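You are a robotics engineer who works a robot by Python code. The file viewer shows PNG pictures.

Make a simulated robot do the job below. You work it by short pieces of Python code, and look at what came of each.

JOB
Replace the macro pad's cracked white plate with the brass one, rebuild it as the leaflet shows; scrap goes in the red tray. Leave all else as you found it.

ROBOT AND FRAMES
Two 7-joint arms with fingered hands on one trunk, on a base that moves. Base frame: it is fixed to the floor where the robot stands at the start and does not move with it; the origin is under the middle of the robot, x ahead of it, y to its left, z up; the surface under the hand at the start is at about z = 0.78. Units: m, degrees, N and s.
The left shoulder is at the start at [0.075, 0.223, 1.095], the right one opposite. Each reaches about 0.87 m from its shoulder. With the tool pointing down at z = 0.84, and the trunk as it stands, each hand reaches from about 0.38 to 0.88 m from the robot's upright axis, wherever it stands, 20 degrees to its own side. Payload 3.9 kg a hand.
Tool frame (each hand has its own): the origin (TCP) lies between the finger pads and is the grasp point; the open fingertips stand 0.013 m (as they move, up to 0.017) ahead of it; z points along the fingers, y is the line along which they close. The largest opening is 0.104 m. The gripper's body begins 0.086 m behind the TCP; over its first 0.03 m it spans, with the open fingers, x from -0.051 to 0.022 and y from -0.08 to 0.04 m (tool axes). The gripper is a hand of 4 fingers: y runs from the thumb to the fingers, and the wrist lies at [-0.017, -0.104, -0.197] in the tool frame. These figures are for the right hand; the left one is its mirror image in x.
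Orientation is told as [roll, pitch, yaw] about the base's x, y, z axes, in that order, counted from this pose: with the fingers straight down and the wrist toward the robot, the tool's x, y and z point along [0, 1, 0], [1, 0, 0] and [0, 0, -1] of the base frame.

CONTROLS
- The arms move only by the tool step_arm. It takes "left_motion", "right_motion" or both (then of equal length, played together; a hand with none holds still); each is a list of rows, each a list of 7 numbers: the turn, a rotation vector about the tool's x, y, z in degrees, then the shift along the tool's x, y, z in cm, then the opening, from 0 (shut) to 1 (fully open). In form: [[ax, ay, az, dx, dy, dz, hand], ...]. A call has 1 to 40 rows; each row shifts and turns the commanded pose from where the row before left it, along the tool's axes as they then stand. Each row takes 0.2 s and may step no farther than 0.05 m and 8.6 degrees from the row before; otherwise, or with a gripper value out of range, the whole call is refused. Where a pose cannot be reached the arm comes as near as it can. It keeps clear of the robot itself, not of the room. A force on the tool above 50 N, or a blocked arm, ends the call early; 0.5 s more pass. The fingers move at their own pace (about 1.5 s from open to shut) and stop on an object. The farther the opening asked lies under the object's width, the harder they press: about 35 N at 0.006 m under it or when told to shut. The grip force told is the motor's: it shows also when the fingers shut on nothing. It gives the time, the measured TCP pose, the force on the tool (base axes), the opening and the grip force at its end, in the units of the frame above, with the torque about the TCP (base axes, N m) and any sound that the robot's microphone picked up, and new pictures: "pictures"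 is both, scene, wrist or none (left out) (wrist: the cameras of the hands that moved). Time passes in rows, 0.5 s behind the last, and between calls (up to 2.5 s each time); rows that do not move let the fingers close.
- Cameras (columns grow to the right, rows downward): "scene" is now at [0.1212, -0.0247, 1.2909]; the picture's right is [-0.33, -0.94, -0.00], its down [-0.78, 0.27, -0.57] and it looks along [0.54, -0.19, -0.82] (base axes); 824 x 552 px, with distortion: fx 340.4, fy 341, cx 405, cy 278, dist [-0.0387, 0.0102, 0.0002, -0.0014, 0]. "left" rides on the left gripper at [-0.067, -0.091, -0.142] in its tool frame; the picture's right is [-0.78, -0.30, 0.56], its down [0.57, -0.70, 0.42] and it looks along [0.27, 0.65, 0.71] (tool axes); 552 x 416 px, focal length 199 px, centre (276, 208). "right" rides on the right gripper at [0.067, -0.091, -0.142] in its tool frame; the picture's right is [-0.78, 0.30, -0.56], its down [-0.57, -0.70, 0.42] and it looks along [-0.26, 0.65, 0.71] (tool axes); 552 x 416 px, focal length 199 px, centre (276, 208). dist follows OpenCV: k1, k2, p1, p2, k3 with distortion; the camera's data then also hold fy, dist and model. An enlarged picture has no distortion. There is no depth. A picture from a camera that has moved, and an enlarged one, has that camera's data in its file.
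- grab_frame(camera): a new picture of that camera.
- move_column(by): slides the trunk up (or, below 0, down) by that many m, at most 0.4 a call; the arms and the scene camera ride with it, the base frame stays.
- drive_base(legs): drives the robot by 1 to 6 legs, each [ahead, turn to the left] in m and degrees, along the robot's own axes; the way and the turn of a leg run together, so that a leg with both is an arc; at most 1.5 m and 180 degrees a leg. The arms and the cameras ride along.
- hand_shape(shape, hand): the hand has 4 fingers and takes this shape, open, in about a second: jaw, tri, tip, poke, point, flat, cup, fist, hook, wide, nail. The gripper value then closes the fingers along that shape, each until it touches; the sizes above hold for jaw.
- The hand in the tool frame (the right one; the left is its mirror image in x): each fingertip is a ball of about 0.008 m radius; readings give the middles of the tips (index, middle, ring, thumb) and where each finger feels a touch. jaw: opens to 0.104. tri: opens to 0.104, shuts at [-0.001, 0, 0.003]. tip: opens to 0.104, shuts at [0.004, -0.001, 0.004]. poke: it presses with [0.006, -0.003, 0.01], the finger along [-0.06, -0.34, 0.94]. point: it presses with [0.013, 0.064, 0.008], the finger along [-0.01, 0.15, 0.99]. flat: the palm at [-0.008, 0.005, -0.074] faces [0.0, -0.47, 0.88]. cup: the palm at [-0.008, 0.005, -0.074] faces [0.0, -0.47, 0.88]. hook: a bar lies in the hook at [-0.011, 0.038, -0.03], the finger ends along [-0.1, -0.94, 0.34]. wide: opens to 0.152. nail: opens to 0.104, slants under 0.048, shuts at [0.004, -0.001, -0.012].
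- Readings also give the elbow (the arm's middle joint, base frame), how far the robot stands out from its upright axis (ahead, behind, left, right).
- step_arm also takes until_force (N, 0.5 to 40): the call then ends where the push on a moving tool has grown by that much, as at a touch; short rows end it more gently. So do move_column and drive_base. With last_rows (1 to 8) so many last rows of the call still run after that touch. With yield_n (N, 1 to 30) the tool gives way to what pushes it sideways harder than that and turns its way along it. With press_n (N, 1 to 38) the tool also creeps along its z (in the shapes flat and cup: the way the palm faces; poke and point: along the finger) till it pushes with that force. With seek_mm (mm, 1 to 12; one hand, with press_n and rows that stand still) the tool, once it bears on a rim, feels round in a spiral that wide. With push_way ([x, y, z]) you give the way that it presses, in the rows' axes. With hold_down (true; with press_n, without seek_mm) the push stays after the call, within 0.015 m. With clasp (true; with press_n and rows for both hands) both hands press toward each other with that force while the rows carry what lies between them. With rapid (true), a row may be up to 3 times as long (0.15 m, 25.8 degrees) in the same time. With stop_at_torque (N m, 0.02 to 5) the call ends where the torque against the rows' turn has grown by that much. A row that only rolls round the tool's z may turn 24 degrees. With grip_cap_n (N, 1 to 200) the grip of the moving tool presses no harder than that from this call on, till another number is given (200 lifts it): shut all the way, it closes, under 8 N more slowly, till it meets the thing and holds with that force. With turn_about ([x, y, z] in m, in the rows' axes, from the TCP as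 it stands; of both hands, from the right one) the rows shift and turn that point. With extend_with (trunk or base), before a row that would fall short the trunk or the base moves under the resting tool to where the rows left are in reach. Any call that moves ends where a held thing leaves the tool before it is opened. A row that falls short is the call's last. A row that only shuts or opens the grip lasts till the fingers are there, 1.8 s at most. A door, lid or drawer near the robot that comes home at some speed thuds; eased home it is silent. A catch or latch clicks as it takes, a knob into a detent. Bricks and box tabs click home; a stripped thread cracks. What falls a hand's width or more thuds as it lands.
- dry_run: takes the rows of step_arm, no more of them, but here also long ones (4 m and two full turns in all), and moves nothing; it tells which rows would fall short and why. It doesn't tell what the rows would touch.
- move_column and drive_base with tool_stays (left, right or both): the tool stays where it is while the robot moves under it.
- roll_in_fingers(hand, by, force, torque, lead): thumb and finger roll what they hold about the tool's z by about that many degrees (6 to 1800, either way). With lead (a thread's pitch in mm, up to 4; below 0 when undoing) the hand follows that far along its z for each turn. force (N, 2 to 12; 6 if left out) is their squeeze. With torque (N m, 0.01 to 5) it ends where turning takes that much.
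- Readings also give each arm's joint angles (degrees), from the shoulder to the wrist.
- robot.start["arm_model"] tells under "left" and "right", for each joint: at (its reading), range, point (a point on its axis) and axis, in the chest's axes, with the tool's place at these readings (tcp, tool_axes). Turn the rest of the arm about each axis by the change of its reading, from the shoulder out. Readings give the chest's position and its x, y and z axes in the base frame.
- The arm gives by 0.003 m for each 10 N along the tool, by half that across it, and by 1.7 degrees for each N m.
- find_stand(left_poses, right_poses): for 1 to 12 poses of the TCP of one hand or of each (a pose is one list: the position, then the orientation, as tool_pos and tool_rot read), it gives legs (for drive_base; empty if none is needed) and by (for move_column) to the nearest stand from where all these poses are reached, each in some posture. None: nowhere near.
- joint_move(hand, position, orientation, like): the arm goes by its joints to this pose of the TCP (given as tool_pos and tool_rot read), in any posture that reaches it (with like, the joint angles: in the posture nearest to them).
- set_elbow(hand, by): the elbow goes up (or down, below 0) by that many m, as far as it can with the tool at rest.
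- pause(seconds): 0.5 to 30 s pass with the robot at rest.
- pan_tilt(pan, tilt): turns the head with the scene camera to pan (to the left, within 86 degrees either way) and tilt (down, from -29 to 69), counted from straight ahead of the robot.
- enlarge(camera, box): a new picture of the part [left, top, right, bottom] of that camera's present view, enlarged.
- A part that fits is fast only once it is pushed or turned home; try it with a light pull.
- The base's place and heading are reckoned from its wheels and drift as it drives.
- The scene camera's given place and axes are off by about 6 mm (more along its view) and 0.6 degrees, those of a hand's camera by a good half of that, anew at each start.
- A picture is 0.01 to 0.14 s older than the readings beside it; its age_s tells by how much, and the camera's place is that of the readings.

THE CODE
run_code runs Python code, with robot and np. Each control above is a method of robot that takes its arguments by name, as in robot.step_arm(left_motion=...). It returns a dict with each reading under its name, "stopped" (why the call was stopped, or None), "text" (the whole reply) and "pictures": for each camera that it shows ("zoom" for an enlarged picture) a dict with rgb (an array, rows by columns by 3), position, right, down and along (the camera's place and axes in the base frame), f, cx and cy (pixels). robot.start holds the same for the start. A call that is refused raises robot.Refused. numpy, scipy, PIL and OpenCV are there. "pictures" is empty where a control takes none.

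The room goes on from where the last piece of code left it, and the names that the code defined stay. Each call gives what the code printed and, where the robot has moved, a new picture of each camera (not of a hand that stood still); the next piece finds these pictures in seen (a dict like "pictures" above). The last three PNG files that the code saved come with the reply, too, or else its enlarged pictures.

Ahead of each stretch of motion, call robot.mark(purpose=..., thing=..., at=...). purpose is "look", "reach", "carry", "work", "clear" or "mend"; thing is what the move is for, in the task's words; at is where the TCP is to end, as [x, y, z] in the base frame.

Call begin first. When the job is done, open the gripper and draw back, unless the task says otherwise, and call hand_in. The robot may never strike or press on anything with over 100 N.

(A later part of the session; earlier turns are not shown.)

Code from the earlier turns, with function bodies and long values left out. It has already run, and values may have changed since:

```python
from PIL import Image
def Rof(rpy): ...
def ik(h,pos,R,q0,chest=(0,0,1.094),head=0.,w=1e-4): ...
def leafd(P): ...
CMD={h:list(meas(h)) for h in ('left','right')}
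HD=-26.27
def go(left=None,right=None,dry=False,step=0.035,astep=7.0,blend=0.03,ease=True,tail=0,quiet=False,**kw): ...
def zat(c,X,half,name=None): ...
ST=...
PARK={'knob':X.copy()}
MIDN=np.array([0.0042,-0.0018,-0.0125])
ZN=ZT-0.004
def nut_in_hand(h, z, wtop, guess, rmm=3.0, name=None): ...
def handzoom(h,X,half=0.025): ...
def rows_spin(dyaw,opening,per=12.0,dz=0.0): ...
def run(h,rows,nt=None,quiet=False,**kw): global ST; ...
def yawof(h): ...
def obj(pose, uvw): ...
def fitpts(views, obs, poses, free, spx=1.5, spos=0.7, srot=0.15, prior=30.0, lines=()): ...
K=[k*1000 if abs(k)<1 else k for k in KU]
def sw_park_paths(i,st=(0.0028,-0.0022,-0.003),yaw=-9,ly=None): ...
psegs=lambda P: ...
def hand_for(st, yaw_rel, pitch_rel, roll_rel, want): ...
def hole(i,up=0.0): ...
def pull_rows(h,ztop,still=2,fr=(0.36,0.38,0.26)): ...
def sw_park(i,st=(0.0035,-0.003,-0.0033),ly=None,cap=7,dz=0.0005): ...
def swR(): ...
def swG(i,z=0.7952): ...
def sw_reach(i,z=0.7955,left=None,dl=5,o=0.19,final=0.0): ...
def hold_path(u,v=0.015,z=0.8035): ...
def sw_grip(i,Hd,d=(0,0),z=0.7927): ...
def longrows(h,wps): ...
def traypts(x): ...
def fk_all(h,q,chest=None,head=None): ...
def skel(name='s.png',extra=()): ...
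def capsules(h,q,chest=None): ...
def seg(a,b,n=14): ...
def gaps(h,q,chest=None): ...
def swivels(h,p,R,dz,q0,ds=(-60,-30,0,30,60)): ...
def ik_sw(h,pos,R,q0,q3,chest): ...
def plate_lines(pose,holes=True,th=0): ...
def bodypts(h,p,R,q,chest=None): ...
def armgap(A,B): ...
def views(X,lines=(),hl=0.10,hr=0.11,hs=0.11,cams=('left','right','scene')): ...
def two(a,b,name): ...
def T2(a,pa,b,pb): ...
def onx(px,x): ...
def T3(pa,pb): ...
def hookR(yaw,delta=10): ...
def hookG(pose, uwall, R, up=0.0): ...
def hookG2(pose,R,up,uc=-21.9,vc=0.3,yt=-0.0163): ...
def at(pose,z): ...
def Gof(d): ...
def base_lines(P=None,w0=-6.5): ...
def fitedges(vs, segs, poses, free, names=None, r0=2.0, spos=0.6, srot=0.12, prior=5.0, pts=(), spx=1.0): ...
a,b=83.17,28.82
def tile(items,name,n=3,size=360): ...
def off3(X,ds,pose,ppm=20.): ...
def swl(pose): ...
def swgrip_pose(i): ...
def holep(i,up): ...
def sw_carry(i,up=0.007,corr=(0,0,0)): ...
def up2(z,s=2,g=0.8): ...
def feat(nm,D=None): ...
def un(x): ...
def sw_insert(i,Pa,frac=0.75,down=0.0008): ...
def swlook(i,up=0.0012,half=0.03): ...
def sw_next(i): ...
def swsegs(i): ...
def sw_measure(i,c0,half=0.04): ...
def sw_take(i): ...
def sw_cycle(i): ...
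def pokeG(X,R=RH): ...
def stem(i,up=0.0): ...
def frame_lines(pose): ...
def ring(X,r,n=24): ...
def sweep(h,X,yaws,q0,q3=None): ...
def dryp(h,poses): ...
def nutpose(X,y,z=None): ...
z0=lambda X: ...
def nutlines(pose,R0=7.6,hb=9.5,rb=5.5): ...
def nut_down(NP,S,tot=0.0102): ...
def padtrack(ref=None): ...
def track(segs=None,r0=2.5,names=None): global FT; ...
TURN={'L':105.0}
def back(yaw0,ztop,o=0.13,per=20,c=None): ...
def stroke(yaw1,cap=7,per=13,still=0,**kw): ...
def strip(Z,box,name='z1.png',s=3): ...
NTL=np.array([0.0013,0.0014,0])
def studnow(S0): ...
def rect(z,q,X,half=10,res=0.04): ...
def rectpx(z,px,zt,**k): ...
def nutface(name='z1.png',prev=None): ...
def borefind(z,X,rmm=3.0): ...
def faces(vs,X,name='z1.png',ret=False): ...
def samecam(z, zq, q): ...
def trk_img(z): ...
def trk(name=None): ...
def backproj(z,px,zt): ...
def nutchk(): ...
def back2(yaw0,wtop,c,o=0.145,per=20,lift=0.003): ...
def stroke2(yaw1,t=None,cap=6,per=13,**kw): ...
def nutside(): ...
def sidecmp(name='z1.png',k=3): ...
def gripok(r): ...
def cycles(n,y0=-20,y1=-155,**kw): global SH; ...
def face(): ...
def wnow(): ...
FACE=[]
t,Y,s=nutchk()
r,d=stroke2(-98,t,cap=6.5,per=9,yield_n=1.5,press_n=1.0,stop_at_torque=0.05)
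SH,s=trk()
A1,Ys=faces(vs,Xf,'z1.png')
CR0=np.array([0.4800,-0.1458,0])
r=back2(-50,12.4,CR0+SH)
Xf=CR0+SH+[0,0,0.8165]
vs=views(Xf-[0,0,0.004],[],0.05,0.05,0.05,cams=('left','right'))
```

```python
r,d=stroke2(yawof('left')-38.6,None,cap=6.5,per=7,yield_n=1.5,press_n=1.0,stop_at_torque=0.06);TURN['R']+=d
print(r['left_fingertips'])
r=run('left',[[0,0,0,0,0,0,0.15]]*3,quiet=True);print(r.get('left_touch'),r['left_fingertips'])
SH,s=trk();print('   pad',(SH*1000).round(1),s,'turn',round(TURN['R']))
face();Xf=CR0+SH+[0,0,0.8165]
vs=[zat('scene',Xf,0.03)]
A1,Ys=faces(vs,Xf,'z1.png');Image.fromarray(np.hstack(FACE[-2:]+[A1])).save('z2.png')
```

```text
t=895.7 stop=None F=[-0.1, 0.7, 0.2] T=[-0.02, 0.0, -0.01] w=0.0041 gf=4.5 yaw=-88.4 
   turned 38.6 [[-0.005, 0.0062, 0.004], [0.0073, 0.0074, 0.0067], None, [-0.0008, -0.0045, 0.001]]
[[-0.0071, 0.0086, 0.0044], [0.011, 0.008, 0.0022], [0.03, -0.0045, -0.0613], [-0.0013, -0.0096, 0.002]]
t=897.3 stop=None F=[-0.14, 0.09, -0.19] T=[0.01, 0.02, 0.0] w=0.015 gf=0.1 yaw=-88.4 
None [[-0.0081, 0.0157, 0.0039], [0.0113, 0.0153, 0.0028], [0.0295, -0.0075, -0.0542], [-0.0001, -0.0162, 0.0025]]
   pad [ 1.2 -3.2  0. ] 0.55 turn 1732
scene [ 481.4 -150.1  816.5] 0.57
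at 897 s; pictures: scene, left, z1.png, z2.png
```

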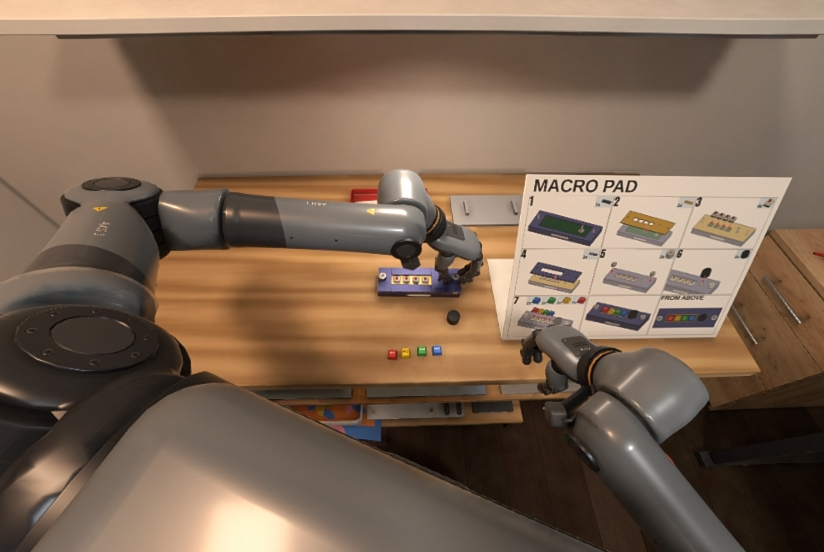

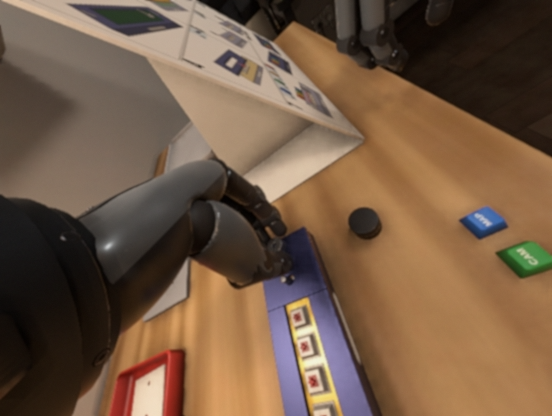

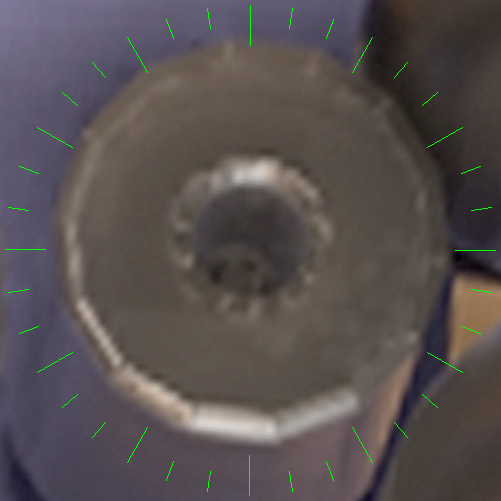

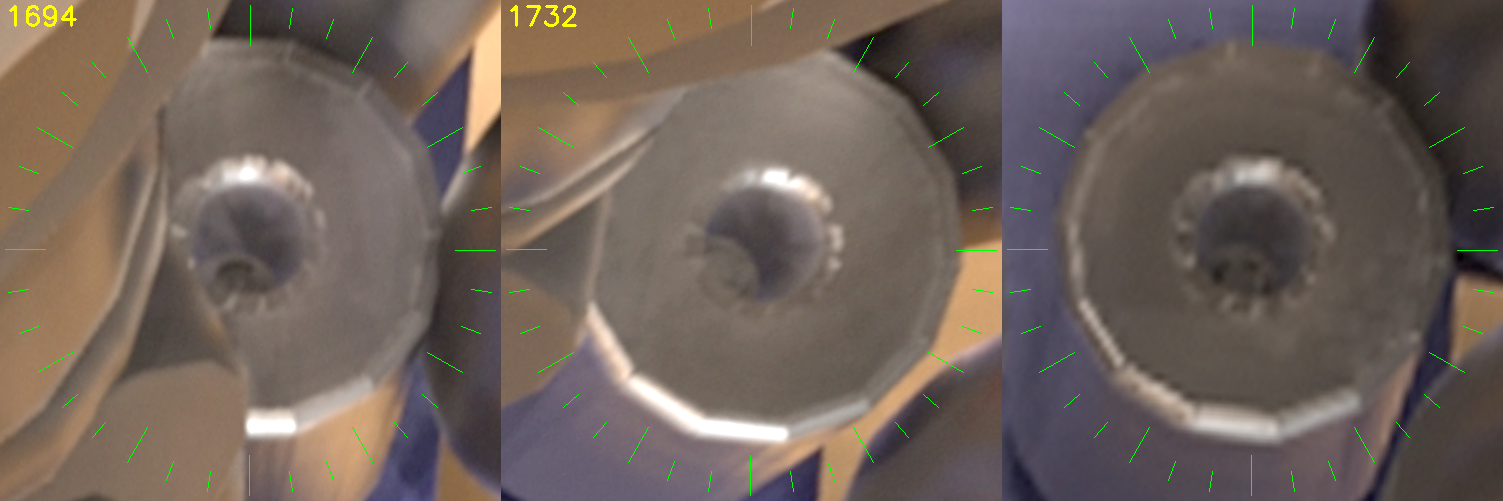

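```python
def closing_stroke(y0=-12,d=77):
    global SH,CR0
    r=back2(y0,12.3,CR0+SH,o=0.15);print('  ',r.get('left_touch'));face()
    t,Y,s=nutchk()
    r,d=stroke2(y0-d,t,cap=6.5,per=9,yield_n=1.5,press_n=1.0,stop_at_torque=0.06);TURN['R']+=d
    r=run('left',[[0,0,0,0,0,0,0.15]]*2,quiet=True);print(r.get('left_touch'),r['left_fingertips'])
    Xf=CR0+SH+[0,0,0.8165]
    A1,Ys=faces([zat('scene',Xf,0.03)],Xf,'z1.png');CR0=np.r_[Ys[0][:2]+[-0.0003,0.0004],0];SH=np.zeros(3);return A1
Aprev=A1
CR0=np.array([0.4811,-0.1497,0]);SH=np.zeros(3)
A1=closing_stroke(-9,90)
Image.fromarray(np.hstack([Aprev,FACE[-1],A1])).save('z2.png')
```

```text
t=898.9 stop=None F=[-1.0, -0.5, -0.7] T=[0.02, -0.05, 0.03] w=0.015 gf=0.0 yaw=-9.0 
   None
   nut in hand [2.7 2.1 1.8] vs cmd [2.  2.1 1.4] at [ 482.2 -149.3  816.5] 0.65
t=903.6 stop=None F=[-1.4, 0.1, -0.2] T=[0.0, -0.01, 0.01] w=0.0032 gf=5.9 yaw=-98.8 
   turned 90.0 [[-0.0056, 0.0088, 0.003], [0.0077, 0.0083, 0.0063], None, [0.0012, -0.0024, 0.0008]]
t=905.0 stop=None F=[-0.37, -1.19, 0.01] T=[0.02, -0.04, -0.01] w=0.0159 gf=0.1 yaw=-98.7 
[[-0.0046, 0.0106, 0.0044], None, None, [0.0, -0.0241, 0.0051]] [[-0.0084, 0.0157, 0.0039], [0.0109, 0.0156, 0.0035], [0.0302, -0.0071, -0.0537], [-0.0001, -0.0152, 0.0028]]
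scene [ 479.5 -152.2  816.5] 0.09
at 905 s; pictures: scene, left, z1.png, z2.png
```

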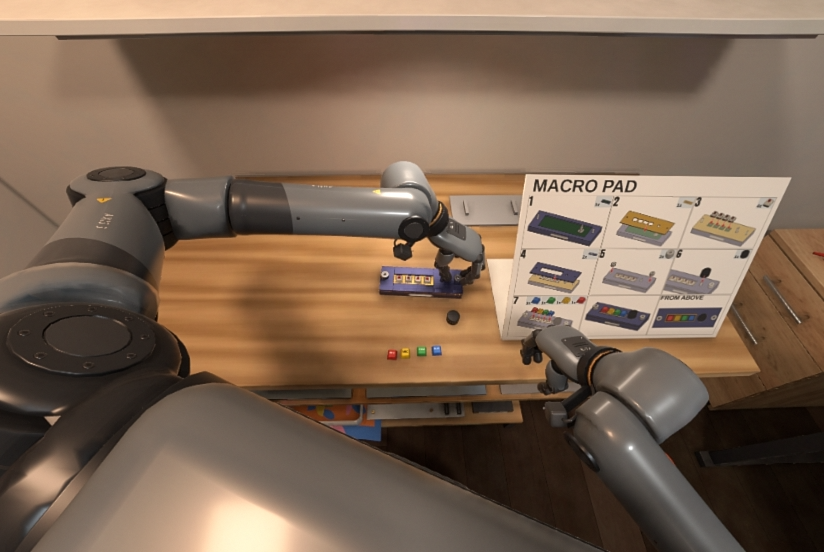

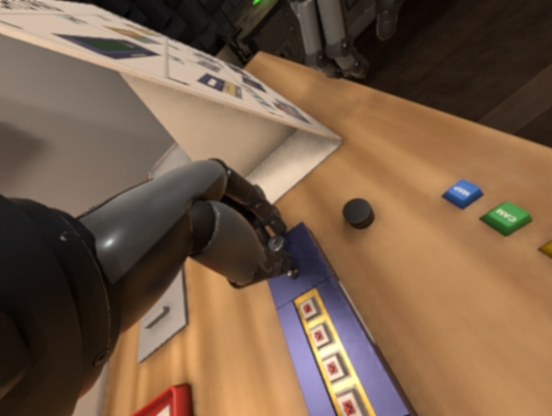

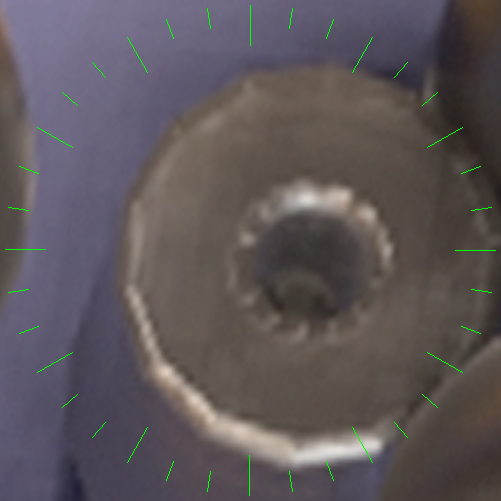

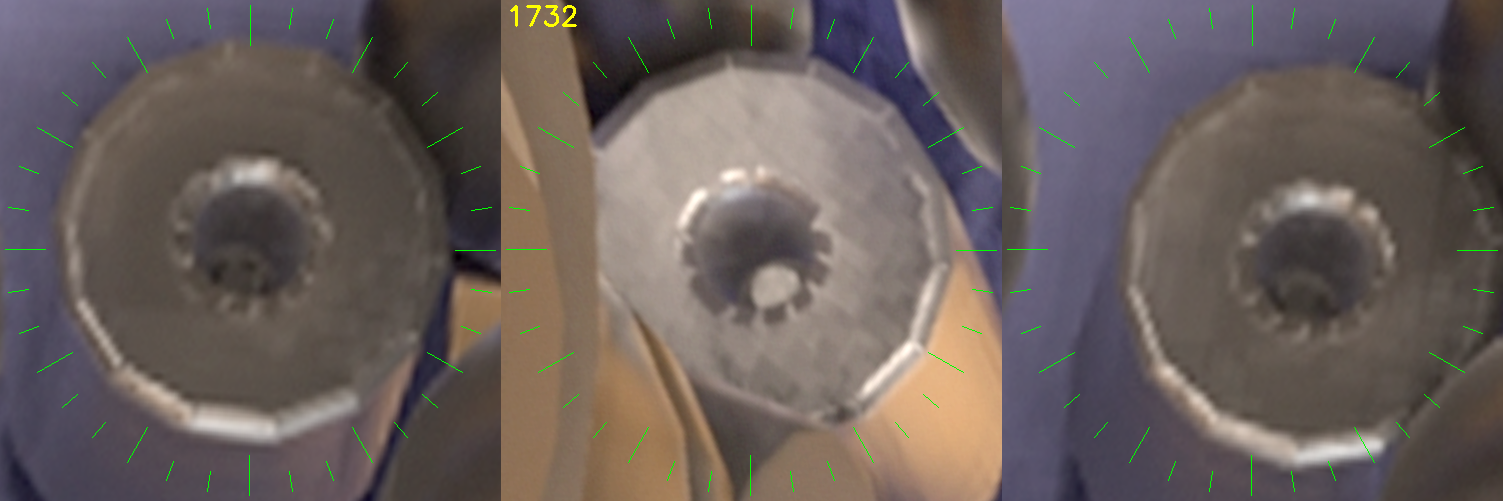

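```python
def nutcentre(X):
    zs_=zat('scene',X,0.03);Y,s=borefind(zs_,X,6.0);A1,Ys=faces([zs_],Y,'z1.png');return A1,Ys[0]
def closing_stroke(y0=-9,d=90,cap=5):
    global SH,CR0
    r=back2(y0,12.0,CR0+SH,o=0.15);print('  ',r.get('left_touch'),r['left_tool_pos']);face()
    t,Y,s=nutchk()
    r,d=stroke2(y0-d,t,cap=cap,per=11,yield_n=1.5,press_n=1.3,stop_at_torque=0.06);TURN['R']+=d;print(r['left_tool_pos'],r['left_fingertips'])
    r=run('left',[[0,0,0,0,0,0,0.14]]*2,quiet=True);print(r.get('left_touch'),r['left_fingertips'])
    A1,Y=nutcentre(CR0+SH+[0,0,0.8165]);CR0=np.r_[Y[:2]+[0.0002,0.0006],0];SH=np.zeros(3);return A1
Aprev,Y=nutcentre(np.array([0.479,-0.1546,0.8165]));CR0=np.r_[Y[:2]+[0.0002,0.0006],0];SH=np.zeros(3)
A1=closing_stroke(-12,90,5)
Image.fromarray(np.hstack([Aprev,FACE[-1],A1])).save('z2.png')
```

```text
scene [ 478.5 -154.5  816.5] 0.6
t=906.9 stop=None F=[-0.3, -0.7, 0.0] T=[0.0, -0.02, 0.02] w=0.0151 gf=0.0 yaw=-12.0 
   None [0.4775, -0.1556, 0.8191]
   nut in hand [2.  1.6 1.9] vs cmd [1.1 1.5 1.2] at [ 479.4 -153.6  816.4] 0.69
t=910.1 stop=None F=[0.1, -0.1, 1.2] T=[0.01, 0.0, 0.07] w=0.0001 gf=3.4 yaw=-101.9 
   turned 90.0 [[-0.0057, 0.0081, 0.0039], [0.0079, 0.0066, 0.0065], None, [0.0004, -0.0028, 0.0026]]
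[0.4784, -0.1502, 0.8178] [[-0.0083, 0.0103, 0.0038], [0.0103, 0.006, 0.0024], [0.0298, -0.006, -0.0605], [-0.0005, -0.0071, 0.0026]]
t=911.6 stop=None F=[0.01, -0.14, -1.44] T=[0.0, 0.0, -0.02] w=0.0158 gf=0.2 yaw=-101.8 
[None, None, None, [-0.0011, -0.0242, 0.0039]] [[-0.0082, 0.0165, 0.0038], [0.0111, 0.0148, 0.0042], [0.0301, -0.0067, -0.0535], [-0.0008, -0.0152, 0.0031]]
scene [ 476.9 -156.   816.5] 0.57
at 912 s; pictures: scene, left, z1.png, z2.png
```

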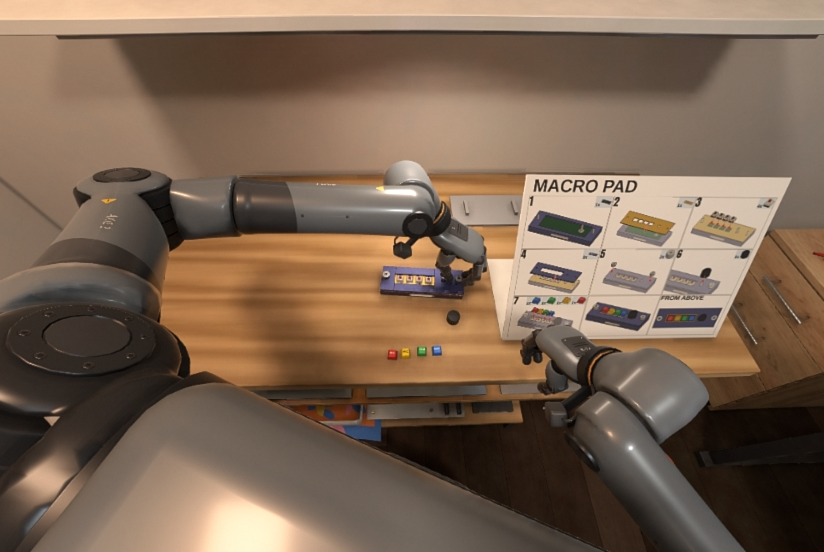

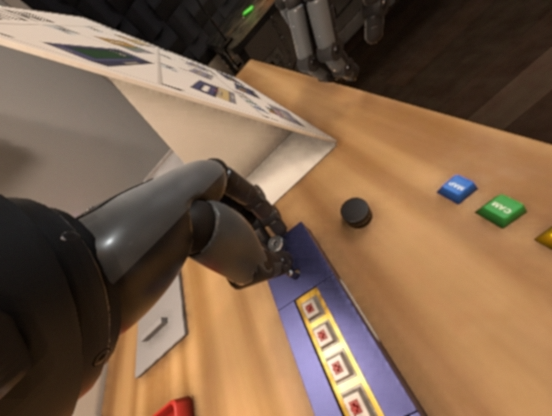

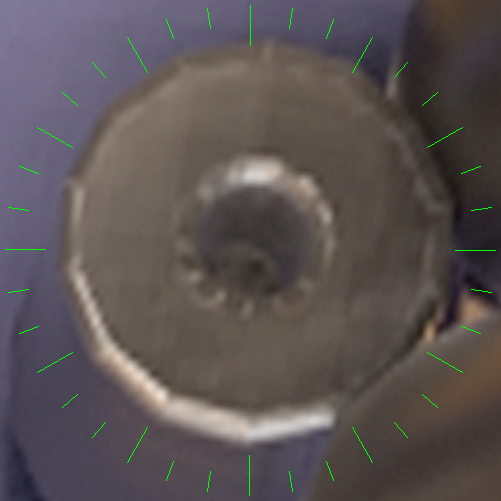

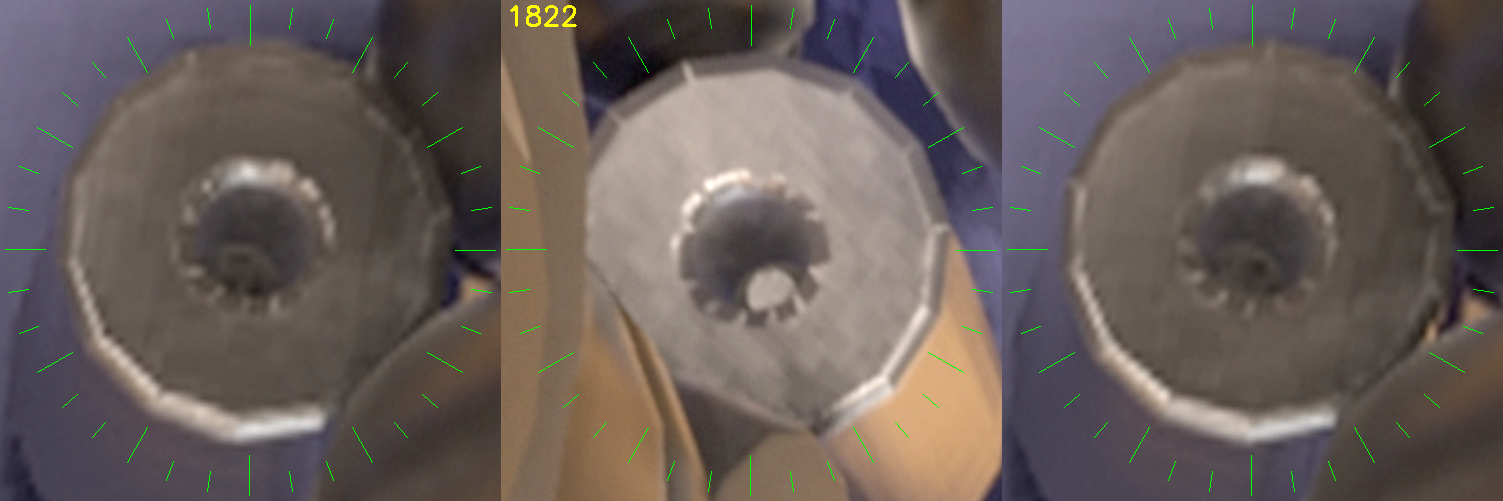

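```python
Aprev=A1
r=back2(-20,12.0,CR0+SH,o=0.15);print('  ',r.get('left_touch'),r['left_tool_pos']);face()
t,Y,s=nutchk()
e=(np.array(t[:2])-NTL[:2])*100
r=run('left',[[0,0,0,float(np.clip(e[0],-.25,.25)),float(np.clip(e[1],-.25,.25)),0,0.15]]+[[0,0,0,0,0,0,0.15]]*3,quiet=True,press_n=2.0)
print(r.get('left_touch'),r['left_tool_pos']);t,Y,s=nutchk()
zr=zat('right',CR0+[0,0,0.811],0.03,'z3.png')
```

```text
t=913.5 stop=None F=[-0.6, -0.6, 0.9] T=[-0.01, -0.01, -0.02] w=0.0152 gf=0.0 yaw=-20.2 
   None [0.4751, -0.1551, 0.8187]
   nut in hand [1.1 2.2 1.5] vs cmd [1.7 2.2 1.1] at [ 477.9 -155.5  816.4] 0.63
t=914.5 stop=None F=[-0.25, 0.05, 2.66] T=[0.02, 0.02, -0.03] w=0.0154 gf=0.0 yaw=-20.2 
None [0.4771, -0.155, 0.8182]
   nut in hand [1.2 1.8 1.6] vs cmd [2.1 2.6 0.8] at [ 479.5 -155.1  816.4] 0.58
at 915 s; pictures: scene, left, z2.png, z3.png
```

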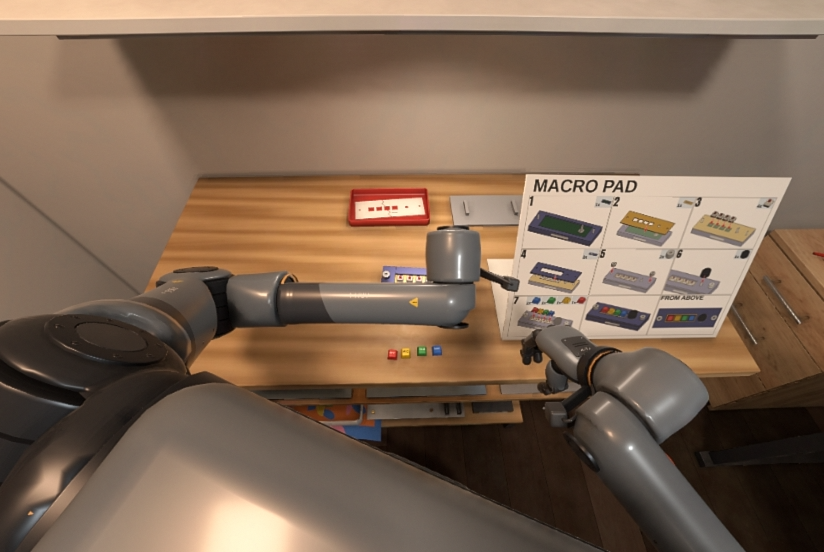

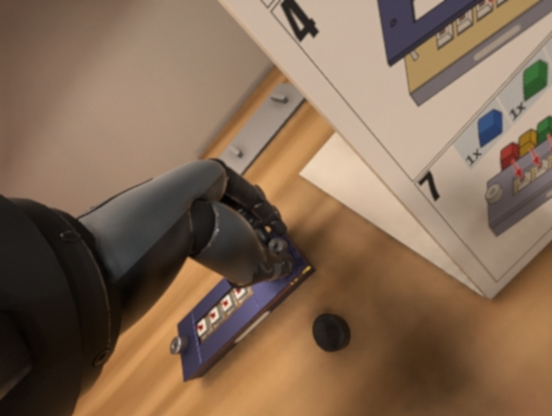

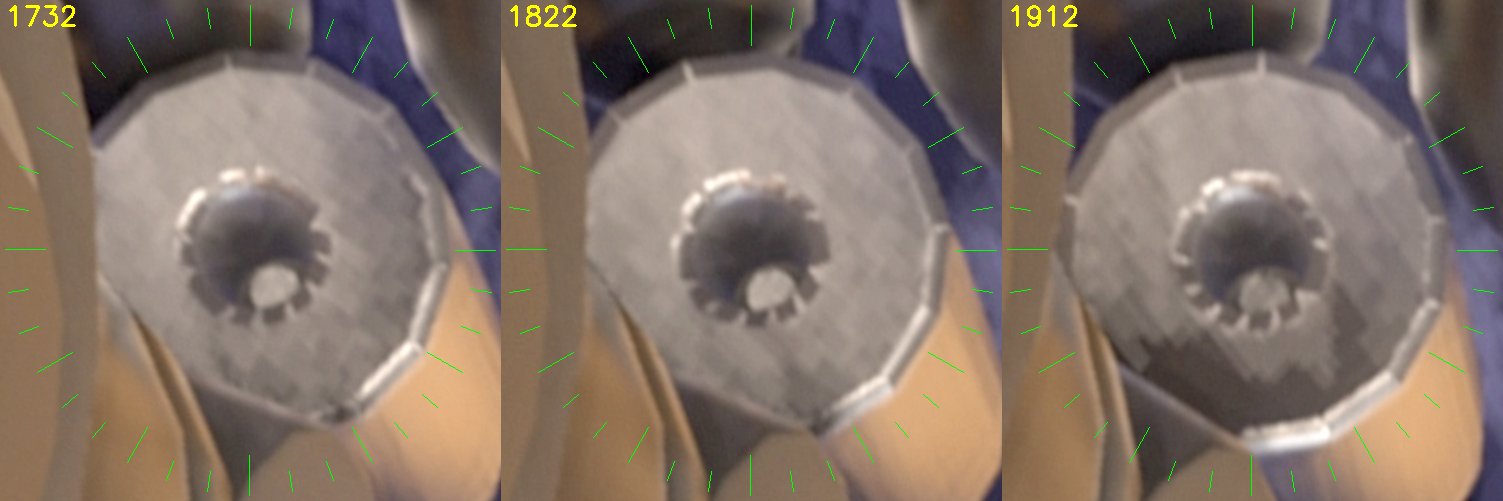

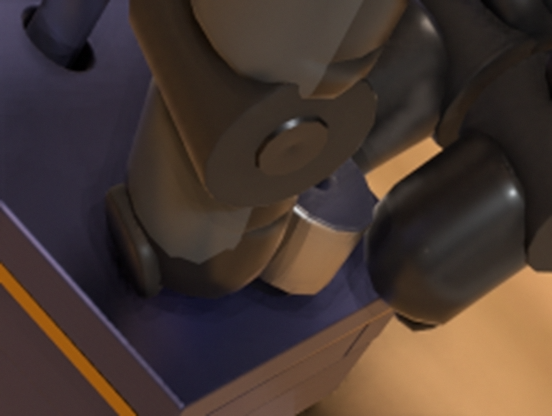

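```python
face();y0=yawof('left')
r=run('left',[[0,0,0,0,0,-0.02,0.15],[0,0,0,0,0,0,0.0]]+rows_spin(-64.3,0.0,9),NTL,quiet=True,grip_cap_n=6.5,stop_at_torque=0.07);d=y0-yawof('left');TURN['R']+=d
print(d,r.get('left_touch'),r['left_tool_pos'],r['left_fingertips'])
r=run('left',[[0,0,0,0,0,0,0.14]]*2,quiet=True);print(r.get('left_touch'),r['left_fingertips'])
A1,Y=nutcentre(CR0+SH+[0.001,0,0.8165]);CR0=np.r_[Y[:2]+[0.0002,0.0006],0];face()
Image.fromarray(np.hstack(FACE[-2:]+[A1])).save('z2.png')
```

```text
t=917.7 stop=None F=[-2.0, 4.9, 5.8] T=[0.0, -0.06, 0.06] w=0.0 gf=6.3 yaw=-84.0 
64.33821219968189 [None, [0.0094, 0.0023, 0.0022], None, [0.0023, 0.002, 0.0022]] [0.4771, -0.1537, 0.8185] [[-0.0065, 0.005, 0.002], [0.0113, -0.006, -0.0015], [0.0303, -0.0047, -0.0641], [-0.0014, -0.0012, 0.0008]]
t=919.6 stop=None F=[-1.21, 7.41, 7.19] T=[-0.22, -0.13, 0.11] w=0.017 gf=0.1 yaw=-84.0 
[None, [0.0093, 0.0199, 0.0079], None, None] [[-0.0074, 0.0193, 0.0045], [0.0105, 0.0153, 0.0027], [0.0295, -0.0066, -0.0539], [-0.0003, -0.0162, 0.0022]]
scene [ 481.4 -153.7  816.5] 0.26
at 920 s; pictures: scene, left, z1.png, z2.png
```

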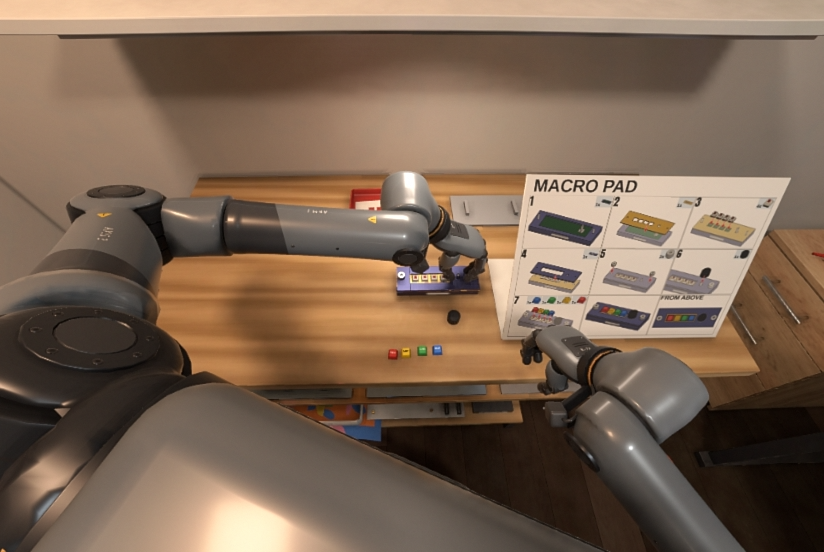

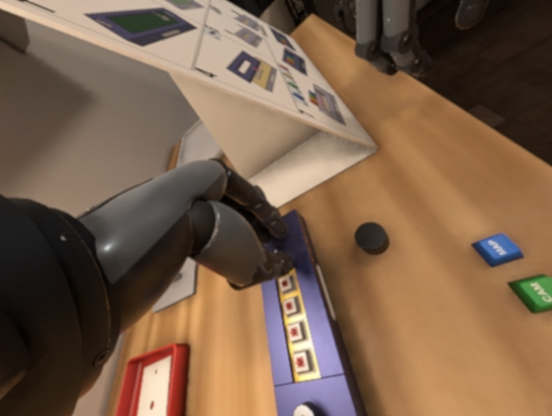

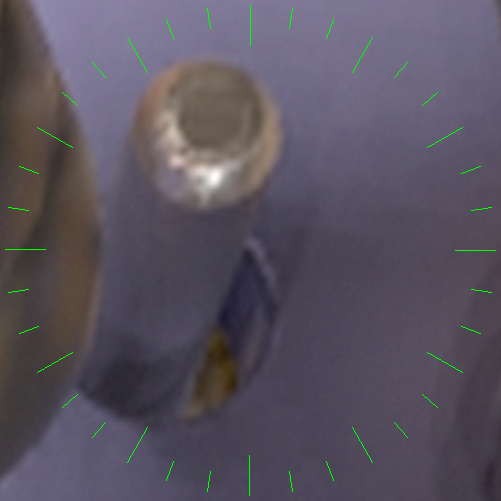

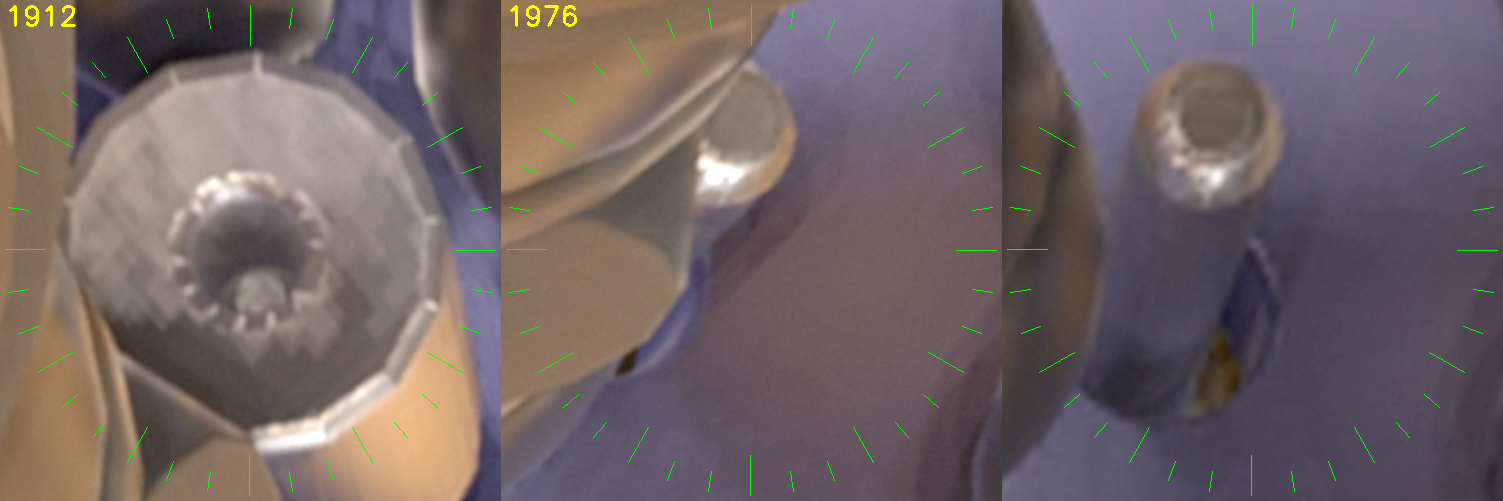

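```python
zr=zat('right',np.array([0.482,-0.17,0.81]),0.07,'z1.png')
p,R=CMD['left']
robot.mark(purpose='mend',thing='second thumb nut',at=(p+[0,0,0.022]).tolist())
r=go(left=[(p+[0,0.001,0.006],R,0.14),(p+[0,0.001,0.022],R,0.14)],step=0.006,blend=0.004)
C=np.array([0.488,-0.113,0.8042])
zr=zat('right',C,0.11,'z2.png');zs_=zat('scene',C,0.11,'z3.png')
```

```text
t=922.0 stopped=None
 left: pos [0.4776, -0.1529, 0.8397] rot [0.2, 0.1, -84.2] F [0.6, -0.2, -0.7] T [-0.01, -0.05, -0.05] w 0.0158 gf 0.1 tips [-0.0073, 0.0155, 0.0043] [0.0003, -0.0165, 0.0031]
  left cmd-aim [-0.3  0.2  0.7] cam-cmd [1.1 0.1 0.7] read-cmd [ 0.9 -0.2  0.5] rot cam-cmd [ 0.17 -0.17  0.19]
at 922 s; pictures: scene, left, z1.png, z2.png, z3.png
```

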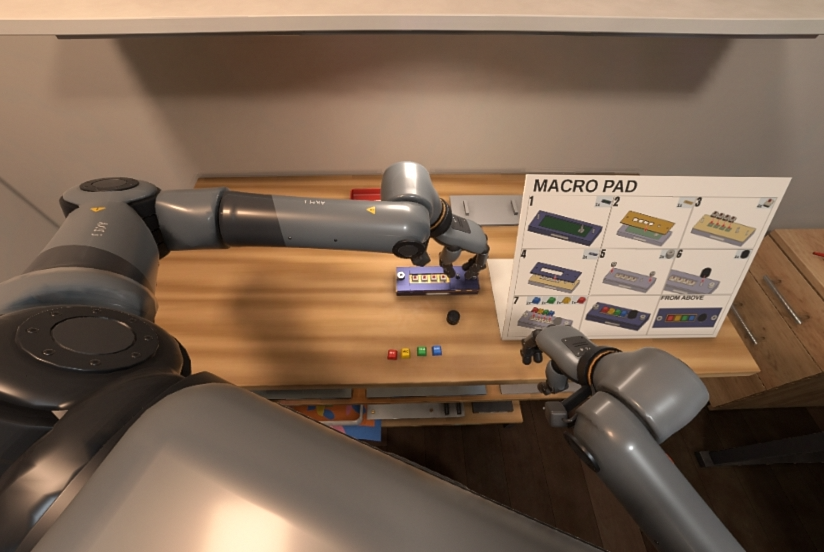

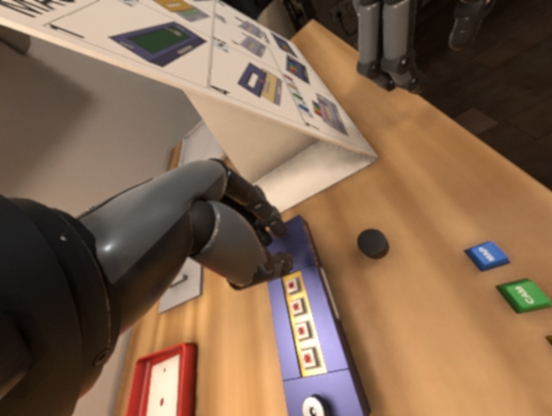

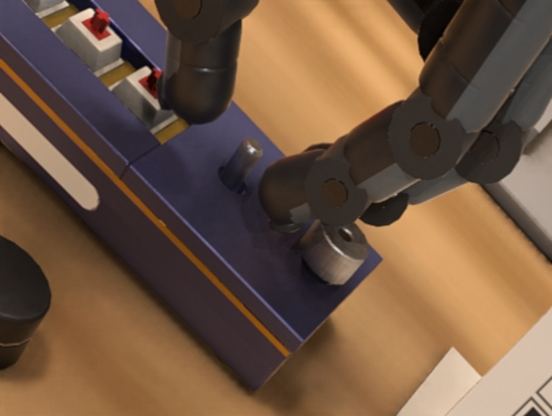

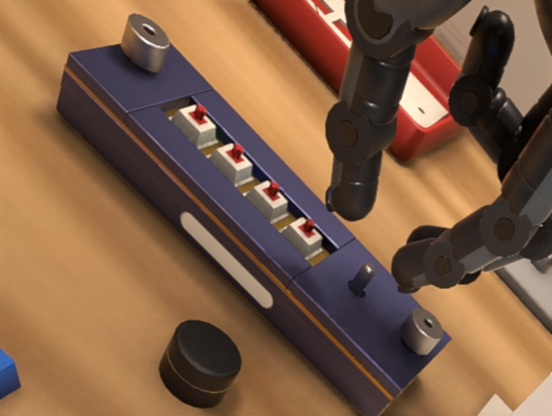

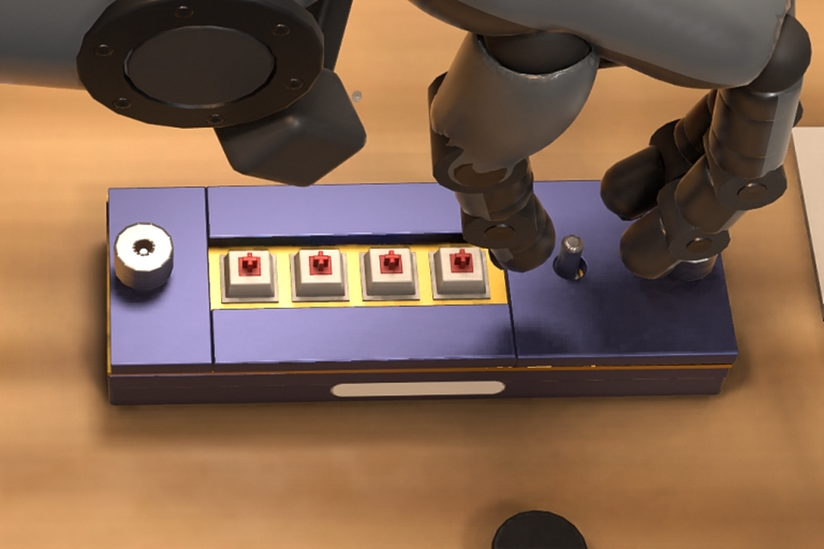

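```python
obs=[(0,'f',(-a,-b,0),(68,53)),(0,'f',(a,-b,0),(402,391)),(0,'f',(a,b,0),(451,339)),(0,'f',(24.2,b,0),(355,241)),(0,'f',(24.2,-b,0),(289,281)),(0,'f',(-56,-b,0),(130,110)),(0,'f',(-56,b,0),(214,88)),
(1,'f',(-a,b,0),(108,189)),(1,'f',(-a,-b,0),(111,367)),(1,'f',(a,-b,0),(736,355)),(1,'f',(-56,b,0),(206,187)),(1,'f',(-56,-b,0),(213,365)),(1,'f',(24.2,-b,0),(516,360)),
(0,'f',(-73.9,0,12.2),(147,29)),(1,'f',(-73.9,0,12.2),(144,247)),(0,'f',(72.5,0,12.2),(426,322)),(0,'f',(41.0,0,11.1),(370,269)),(1,'f',(41.0,0,11.1),(573,243))]
Ps,qs=fitpts([zr,zs_],obs,{'f':[0.49,-0.114,0.8042,-2.5,0,0]},{'f':[0,1,3]},spos=1.0);FT=list(Ps['f'])
NRc=obj(FT,np.array([72.5,0,12.2])/1000)[0];print(NRc)
q=np.array(ST['left_joint angles']);ch=ST['chest position']
for X_,y in [(NRc,-84),(NRc,-45),(obj(FT,np.array([10,0,-4])/1000)[0],-10),(obj(FT,np.array([10,0,-4])/1000)[0]+[0,0.036,0],-10)]:
    G,R_=nutpose(X_,y);q,e=ik('left',G,R_,q,ch,HD);B=bodypts('left',G,R_,q)
    print(y,round(e,4),min((round(leafd(x)-r_,3),k) for x,r_,k in B),armgap(B,Br))
z=zat('scene',np.array([0.50,-0.24,0.80]),0.12,'z1.png');z=zat('left',np.array([0.50,-0.25,0.85]),0.14,'z2.png')
```

```text
f [ 489.64 -114.83  804.2    -2.78    0.      0.  ] sd [0.86, 0.73, 0.2]
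 rms px 1.34 bad [] lines []
 cams [[-0.35, -0.12, 0.54, -0.06, -0.01, 0.02], [0.35, 0.12, 0.69, -0.01, 0.02, -0.02]]
[ 0.4861 -0.1872  0.8164]
-84 0.0 (np.float64(0.042), 'palm') (0.13, 'idx', 'idx')
-45 0.0001 (np.float64(0.043), 'palm') (0.067, 'cam', 'palm')
-10 0.0 (np.float64(0.051), 'cam') (0.059, 'cam', 'idx')
-10 0.0 (np.float64(0.078), 'cam') (0.083, 'cam', 'idx')
at 922 s; pictures: z1.png, z2.png
```

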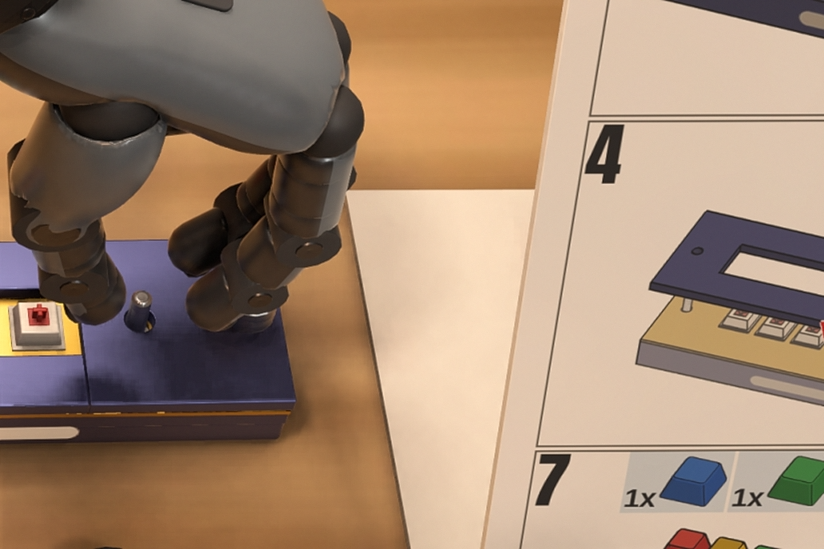

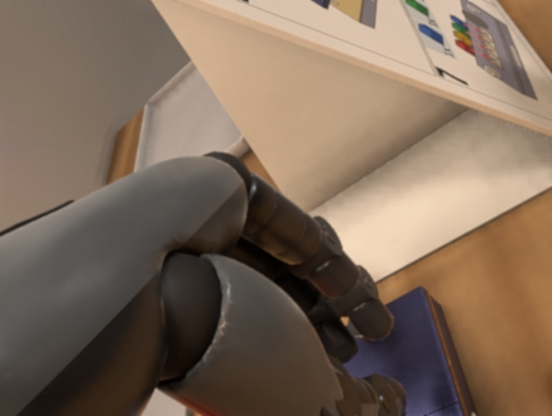

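```python
print(MIDN,ZN,K,{k:v for k,v in PARK.items()})
qr=np.array(ST['right_joint angles']);q=qr.copy()
for dy in (0,0.03):
  for u in (K[3],K[0]):
    for yaw in (-22,0,15):
        X=obj(FT,np.array([u,0,0])/1000)[0]+[0,dy,0];R_=Rof([0,0,yaw]);G=X-R_@np.r_[MIDN[:2],0];G[2]=0.803
        q,e=ik('right',G,R_,qr,ch,HD);B=bodypts('right',G,R_,q)
        print(dy,u,yaw,round(e,4),min((round(leafd(x)-r_,3),k) for x,r_,k in B))
```

```text
[ 0.0042 -0.0018 -0.0125] 0.776 [np.float64(-44.476412205915), np.float64(-25.426412205915003), np.float64(-6.376412205915), np.float64(12.673587794085003)] {'knob': array([ 0.4056, -0.1361,  0.7965]), 'blue': {'cmd': [array([ 0.3433, -0.1044,  0.7758]), array([[ 0.2903,  0.9569, -0.0007],
       [ 0.9569, -0.2903,  0.0006],
       [ 0.0003, -0.0008, -1.    ]])], 'xy': array([ 0.343, -0.1  ])}, 'green': {'cmd': [array([ 0.3434, -0.0757,  0.7762]), array([[ 0.2902,  0.957 , -0.0014],
       [ 0.957 , -0.2902,  0.0006],
       [ 0.0002, -0.0015, -1.    ]])], 'xy': array([ 0.343, -0.071])}, 'yellow': {'cmd': [array([ 0.3433, -0.0467,  0.7761]), array([[ 0.3566,  0.9343,  0.0004],
       [ 0.9343, -0.3566,  0.0005],
       [ 0.0006,  0.0002, -1.    ]])], 'xy': array([ 0.343, -0.042])}, 'red': {'cmd': [array([ 0.3433, -0.0177,  0.7764]), array([[ 0.3562,  0.9344,  0.0007],
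       [ 0.9344, -0.3562, -0.0009],
       [-0.0006,  0.0009, -1.    ]])], 'xy': array([ 0.343, -0.013])}, 'nutL': {'cmd': [array([ 0.392 , -0.0285,  0.7927]), array([[ 0.1746,  0.9846,  0.0004],
       [ 0.9846, -0.1746,  0.0012],
       [ 0.0012,  0.0002, -1.    ]])], 'xy': array([ 0.392 , -0.0308])}, 'nutR': {'cmd': [array([ 0.3893, -0.0781,  0.793 ]), array([[ 0.1731,  0.9849, -0.0002],
       [ 0.9849, -0.1731, -0.0016],
       [-0.0016,  0.0001, -1.    ]])], 'xy': array([ 0.391, -0.08 ])}, 'frame': {'cmd': [array([ 0.3636, -0.0541,  0.7959]), array([[ 0.0677,  0.9937,  0.0895],
       [ 0.9976, -0.066 , -0.022 ],
       [-0.0159,  0.0908, -0.9957]])], 'tips': array([[ 0.3964, -0.0457,  0.7944],
       [ 0.3975, -0.067 ,  0.795 ],
       [ 0.3512, -0.0821,  0.8598],
       [ 0.3275, -0.0515,  0.7897]]), 'w': 0.0509}, 'sw2': {'cmd': [array([ 0.5827, -0.0746,  0.7815]), array([[ 0.16  ,  0.9868,  0.0265],
       [ 0.9871, -0.16  , -0.0047],
       [-0.0004,  0.027 , -0.9996]])], 'xy': array([ 0.58, -0.07])}, 'sw3': {'cmd': [array([ 0.5825, -0.0989,  0.7823]), array([[ 0.155 ,  0.9874,  0.0325],
       [ 0.9879, -0.1551, -0.0013],
       [ 0.0038,  0.0323, -0.9995]])], 'xy': array([ 0.58 , -0.095])}, 'sw1': {'cmd': [array([ 0.5816, -0.0487,  0.7816]), array([[ 0.1606,  0.9867,  0.0257],
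       [ 0.987 , -0.1606, -0.0039],
       [ 0.0002,  0.026 , -0.9997]])], 'xy': array([ 0.58 , -0.045])}, 'sw0': {'cmd': [array([ 0.5817, -0.0237,  0.7816]), array([[ 0.1583,  0.987 ,  0.0264],
       [ 0.9874, -0.1582, -0.0044],
       [-0.0001,  0.0267, -0.9996]])], 'xy': array([ 0.58, -0.02])}}
0 12.673587794085003 -22 0.0001 (np.float64(0.06), 'palm')
0 12.673587794085003 0 0.0 (np.float64(0.044), 'flange')
0 12.673587794085003 15 0.0 (np.float64(0.029), 'flange')
0 -44.476412205915 -22 0.0001 (np.float64(0.114), 'palm')
0 -44.476412205915 0 0.0 (np.float64(0.101), 'flange')
0 -44.476412205915 15 0.0 (np.float64(0.085), 'flange')
0.03 12.673587794085003 -22 0.0001 (np.float64(0.088), 'palm')
0.03 12.673587794085003 0 0.0 (np.float64(0.074), 'flange')
0.03 12.673587794085003 15 0.0 (np.float64(0.059), 'flange')
0.03 -44.476412205915 -22 0.0001 (np.float64(0.143), 'palm')
0.03 -44.476412205915 0 0.0001 (np.float64(0.131), 'flange')
0.03 -44.476412205915 15 0.0 (np.float64(0.112), 'wrist')
at 922 s; pictures: none, as the robot has not moved
```

```python
CR0=np.r_[NRc[:2]+[-0.0003,0.0003],0];SH=np.zeros(3)
R45=Rof([0,0,-45]);G=CR0-R45@NTL;G[2]=0.8042+0.0142
robot.mark(purpose='reach',thing='second thumb nut',at=G.tolist())
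r=go(left=[(G+[0,0,0.017],R45,0.16),(G+[0,0,0.004],R45,0.16)],step=0.012,blend=0.006)
print(r.get('left_touch'))
X=CR0+[0,0,0.8164];z=handzoom('left',X,0.03);t,Y,s=nut_in_hand('left',z,0.8164,X,3.5,'z1.png');print(t*1000,Y,s)
zr=zat('right',X-[0,0,0.004],0.04,'z2.png')
```

```text
t=924.3 stopped=None
 left: pos [0.482, -0.1889, 0.8213] rot [0.1, 0.3, -44.9] F [-0.1, -0.8, 0.6] T [-0.03, -0.01, 0.02] w 0.0169 gf 0.0 tips [-0.0077, 0.0161, 0.0049] [0.0003, -0.0165, 0.0031]
  left cmd-aim [-0.2 -0.4  0.1] cam-cmd [-1.5 -1.2 -1.4] read-cmd [-1.7 -1.6 -1.2] rot cam-cmd [0.24 0.19 0.1 ]
None
[3.262  0.9917 5.3746] [ 0.4857 -0.1865  0.8164] 0.551750659942627
at 924 s; pictures: scene, left, z1.png, z2.png
```

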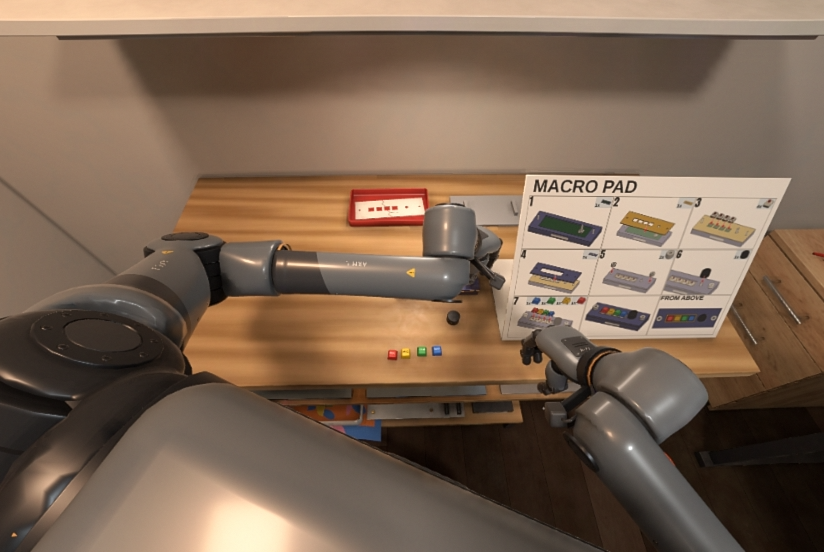

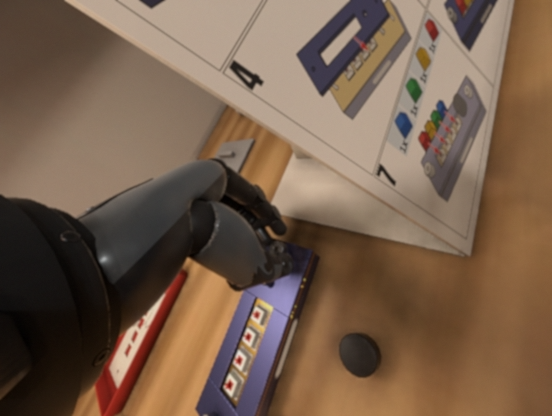

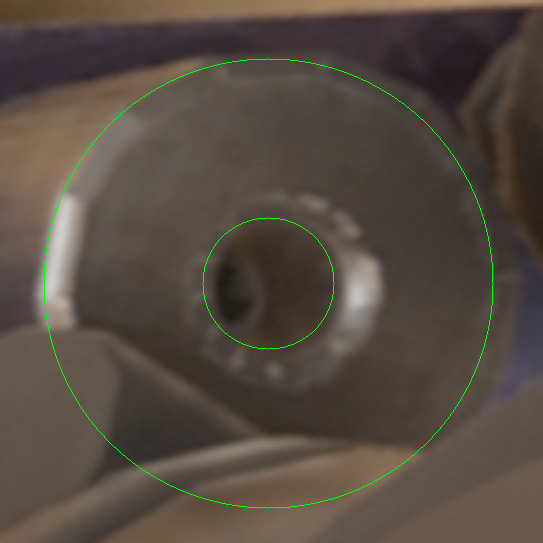

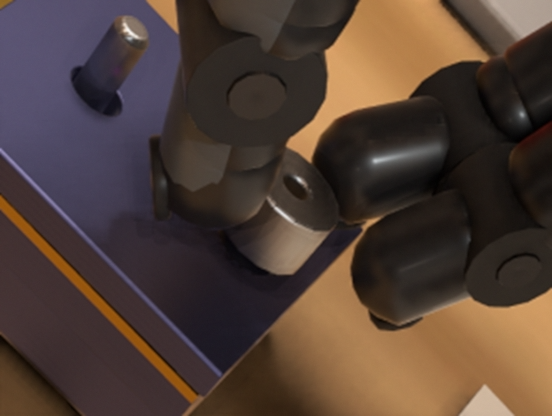

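```python
r=run('left',[[0,0,0,0.12,0,0.1,0.16],[0,0,0,0.1,-0.01,0.15,0.16],[0,0,0,0,0,0.1,0.16]]+[[0,0,0,0,0,0,0.16]]*2,quiet=True,press_n=1.5)
print(r.get('left_touch'),r['left_tool_pos']);CR0=np.r_[Y[:2],0];FACE=[];face();t,Y,s=nutchk()
A0,Ys=faces([zat('right',X,0.025)],X,'z1.png');Image.fromarray(np.hstack([FACE[-1],A0])).save('z2.png')
```

```text
t=925.5 stop=None F=[-0.21, -0.08, 1.56] T=[0.03, 0.01, 0.0] w=0.0173 gf=0.0 yaw=-45.1 
None [0.4836, -0.1867, 0.8168]
   nut in hand [1.  1.5 0.2] vs cmd [ 0.3  1.9 -0.1] at [ 485.5 -186.9  816.4] 0.67
right [ 485.3 -187.4  816.4] 0.79
at 925 s; pictures: scene, left, z1.png, z2.png
```

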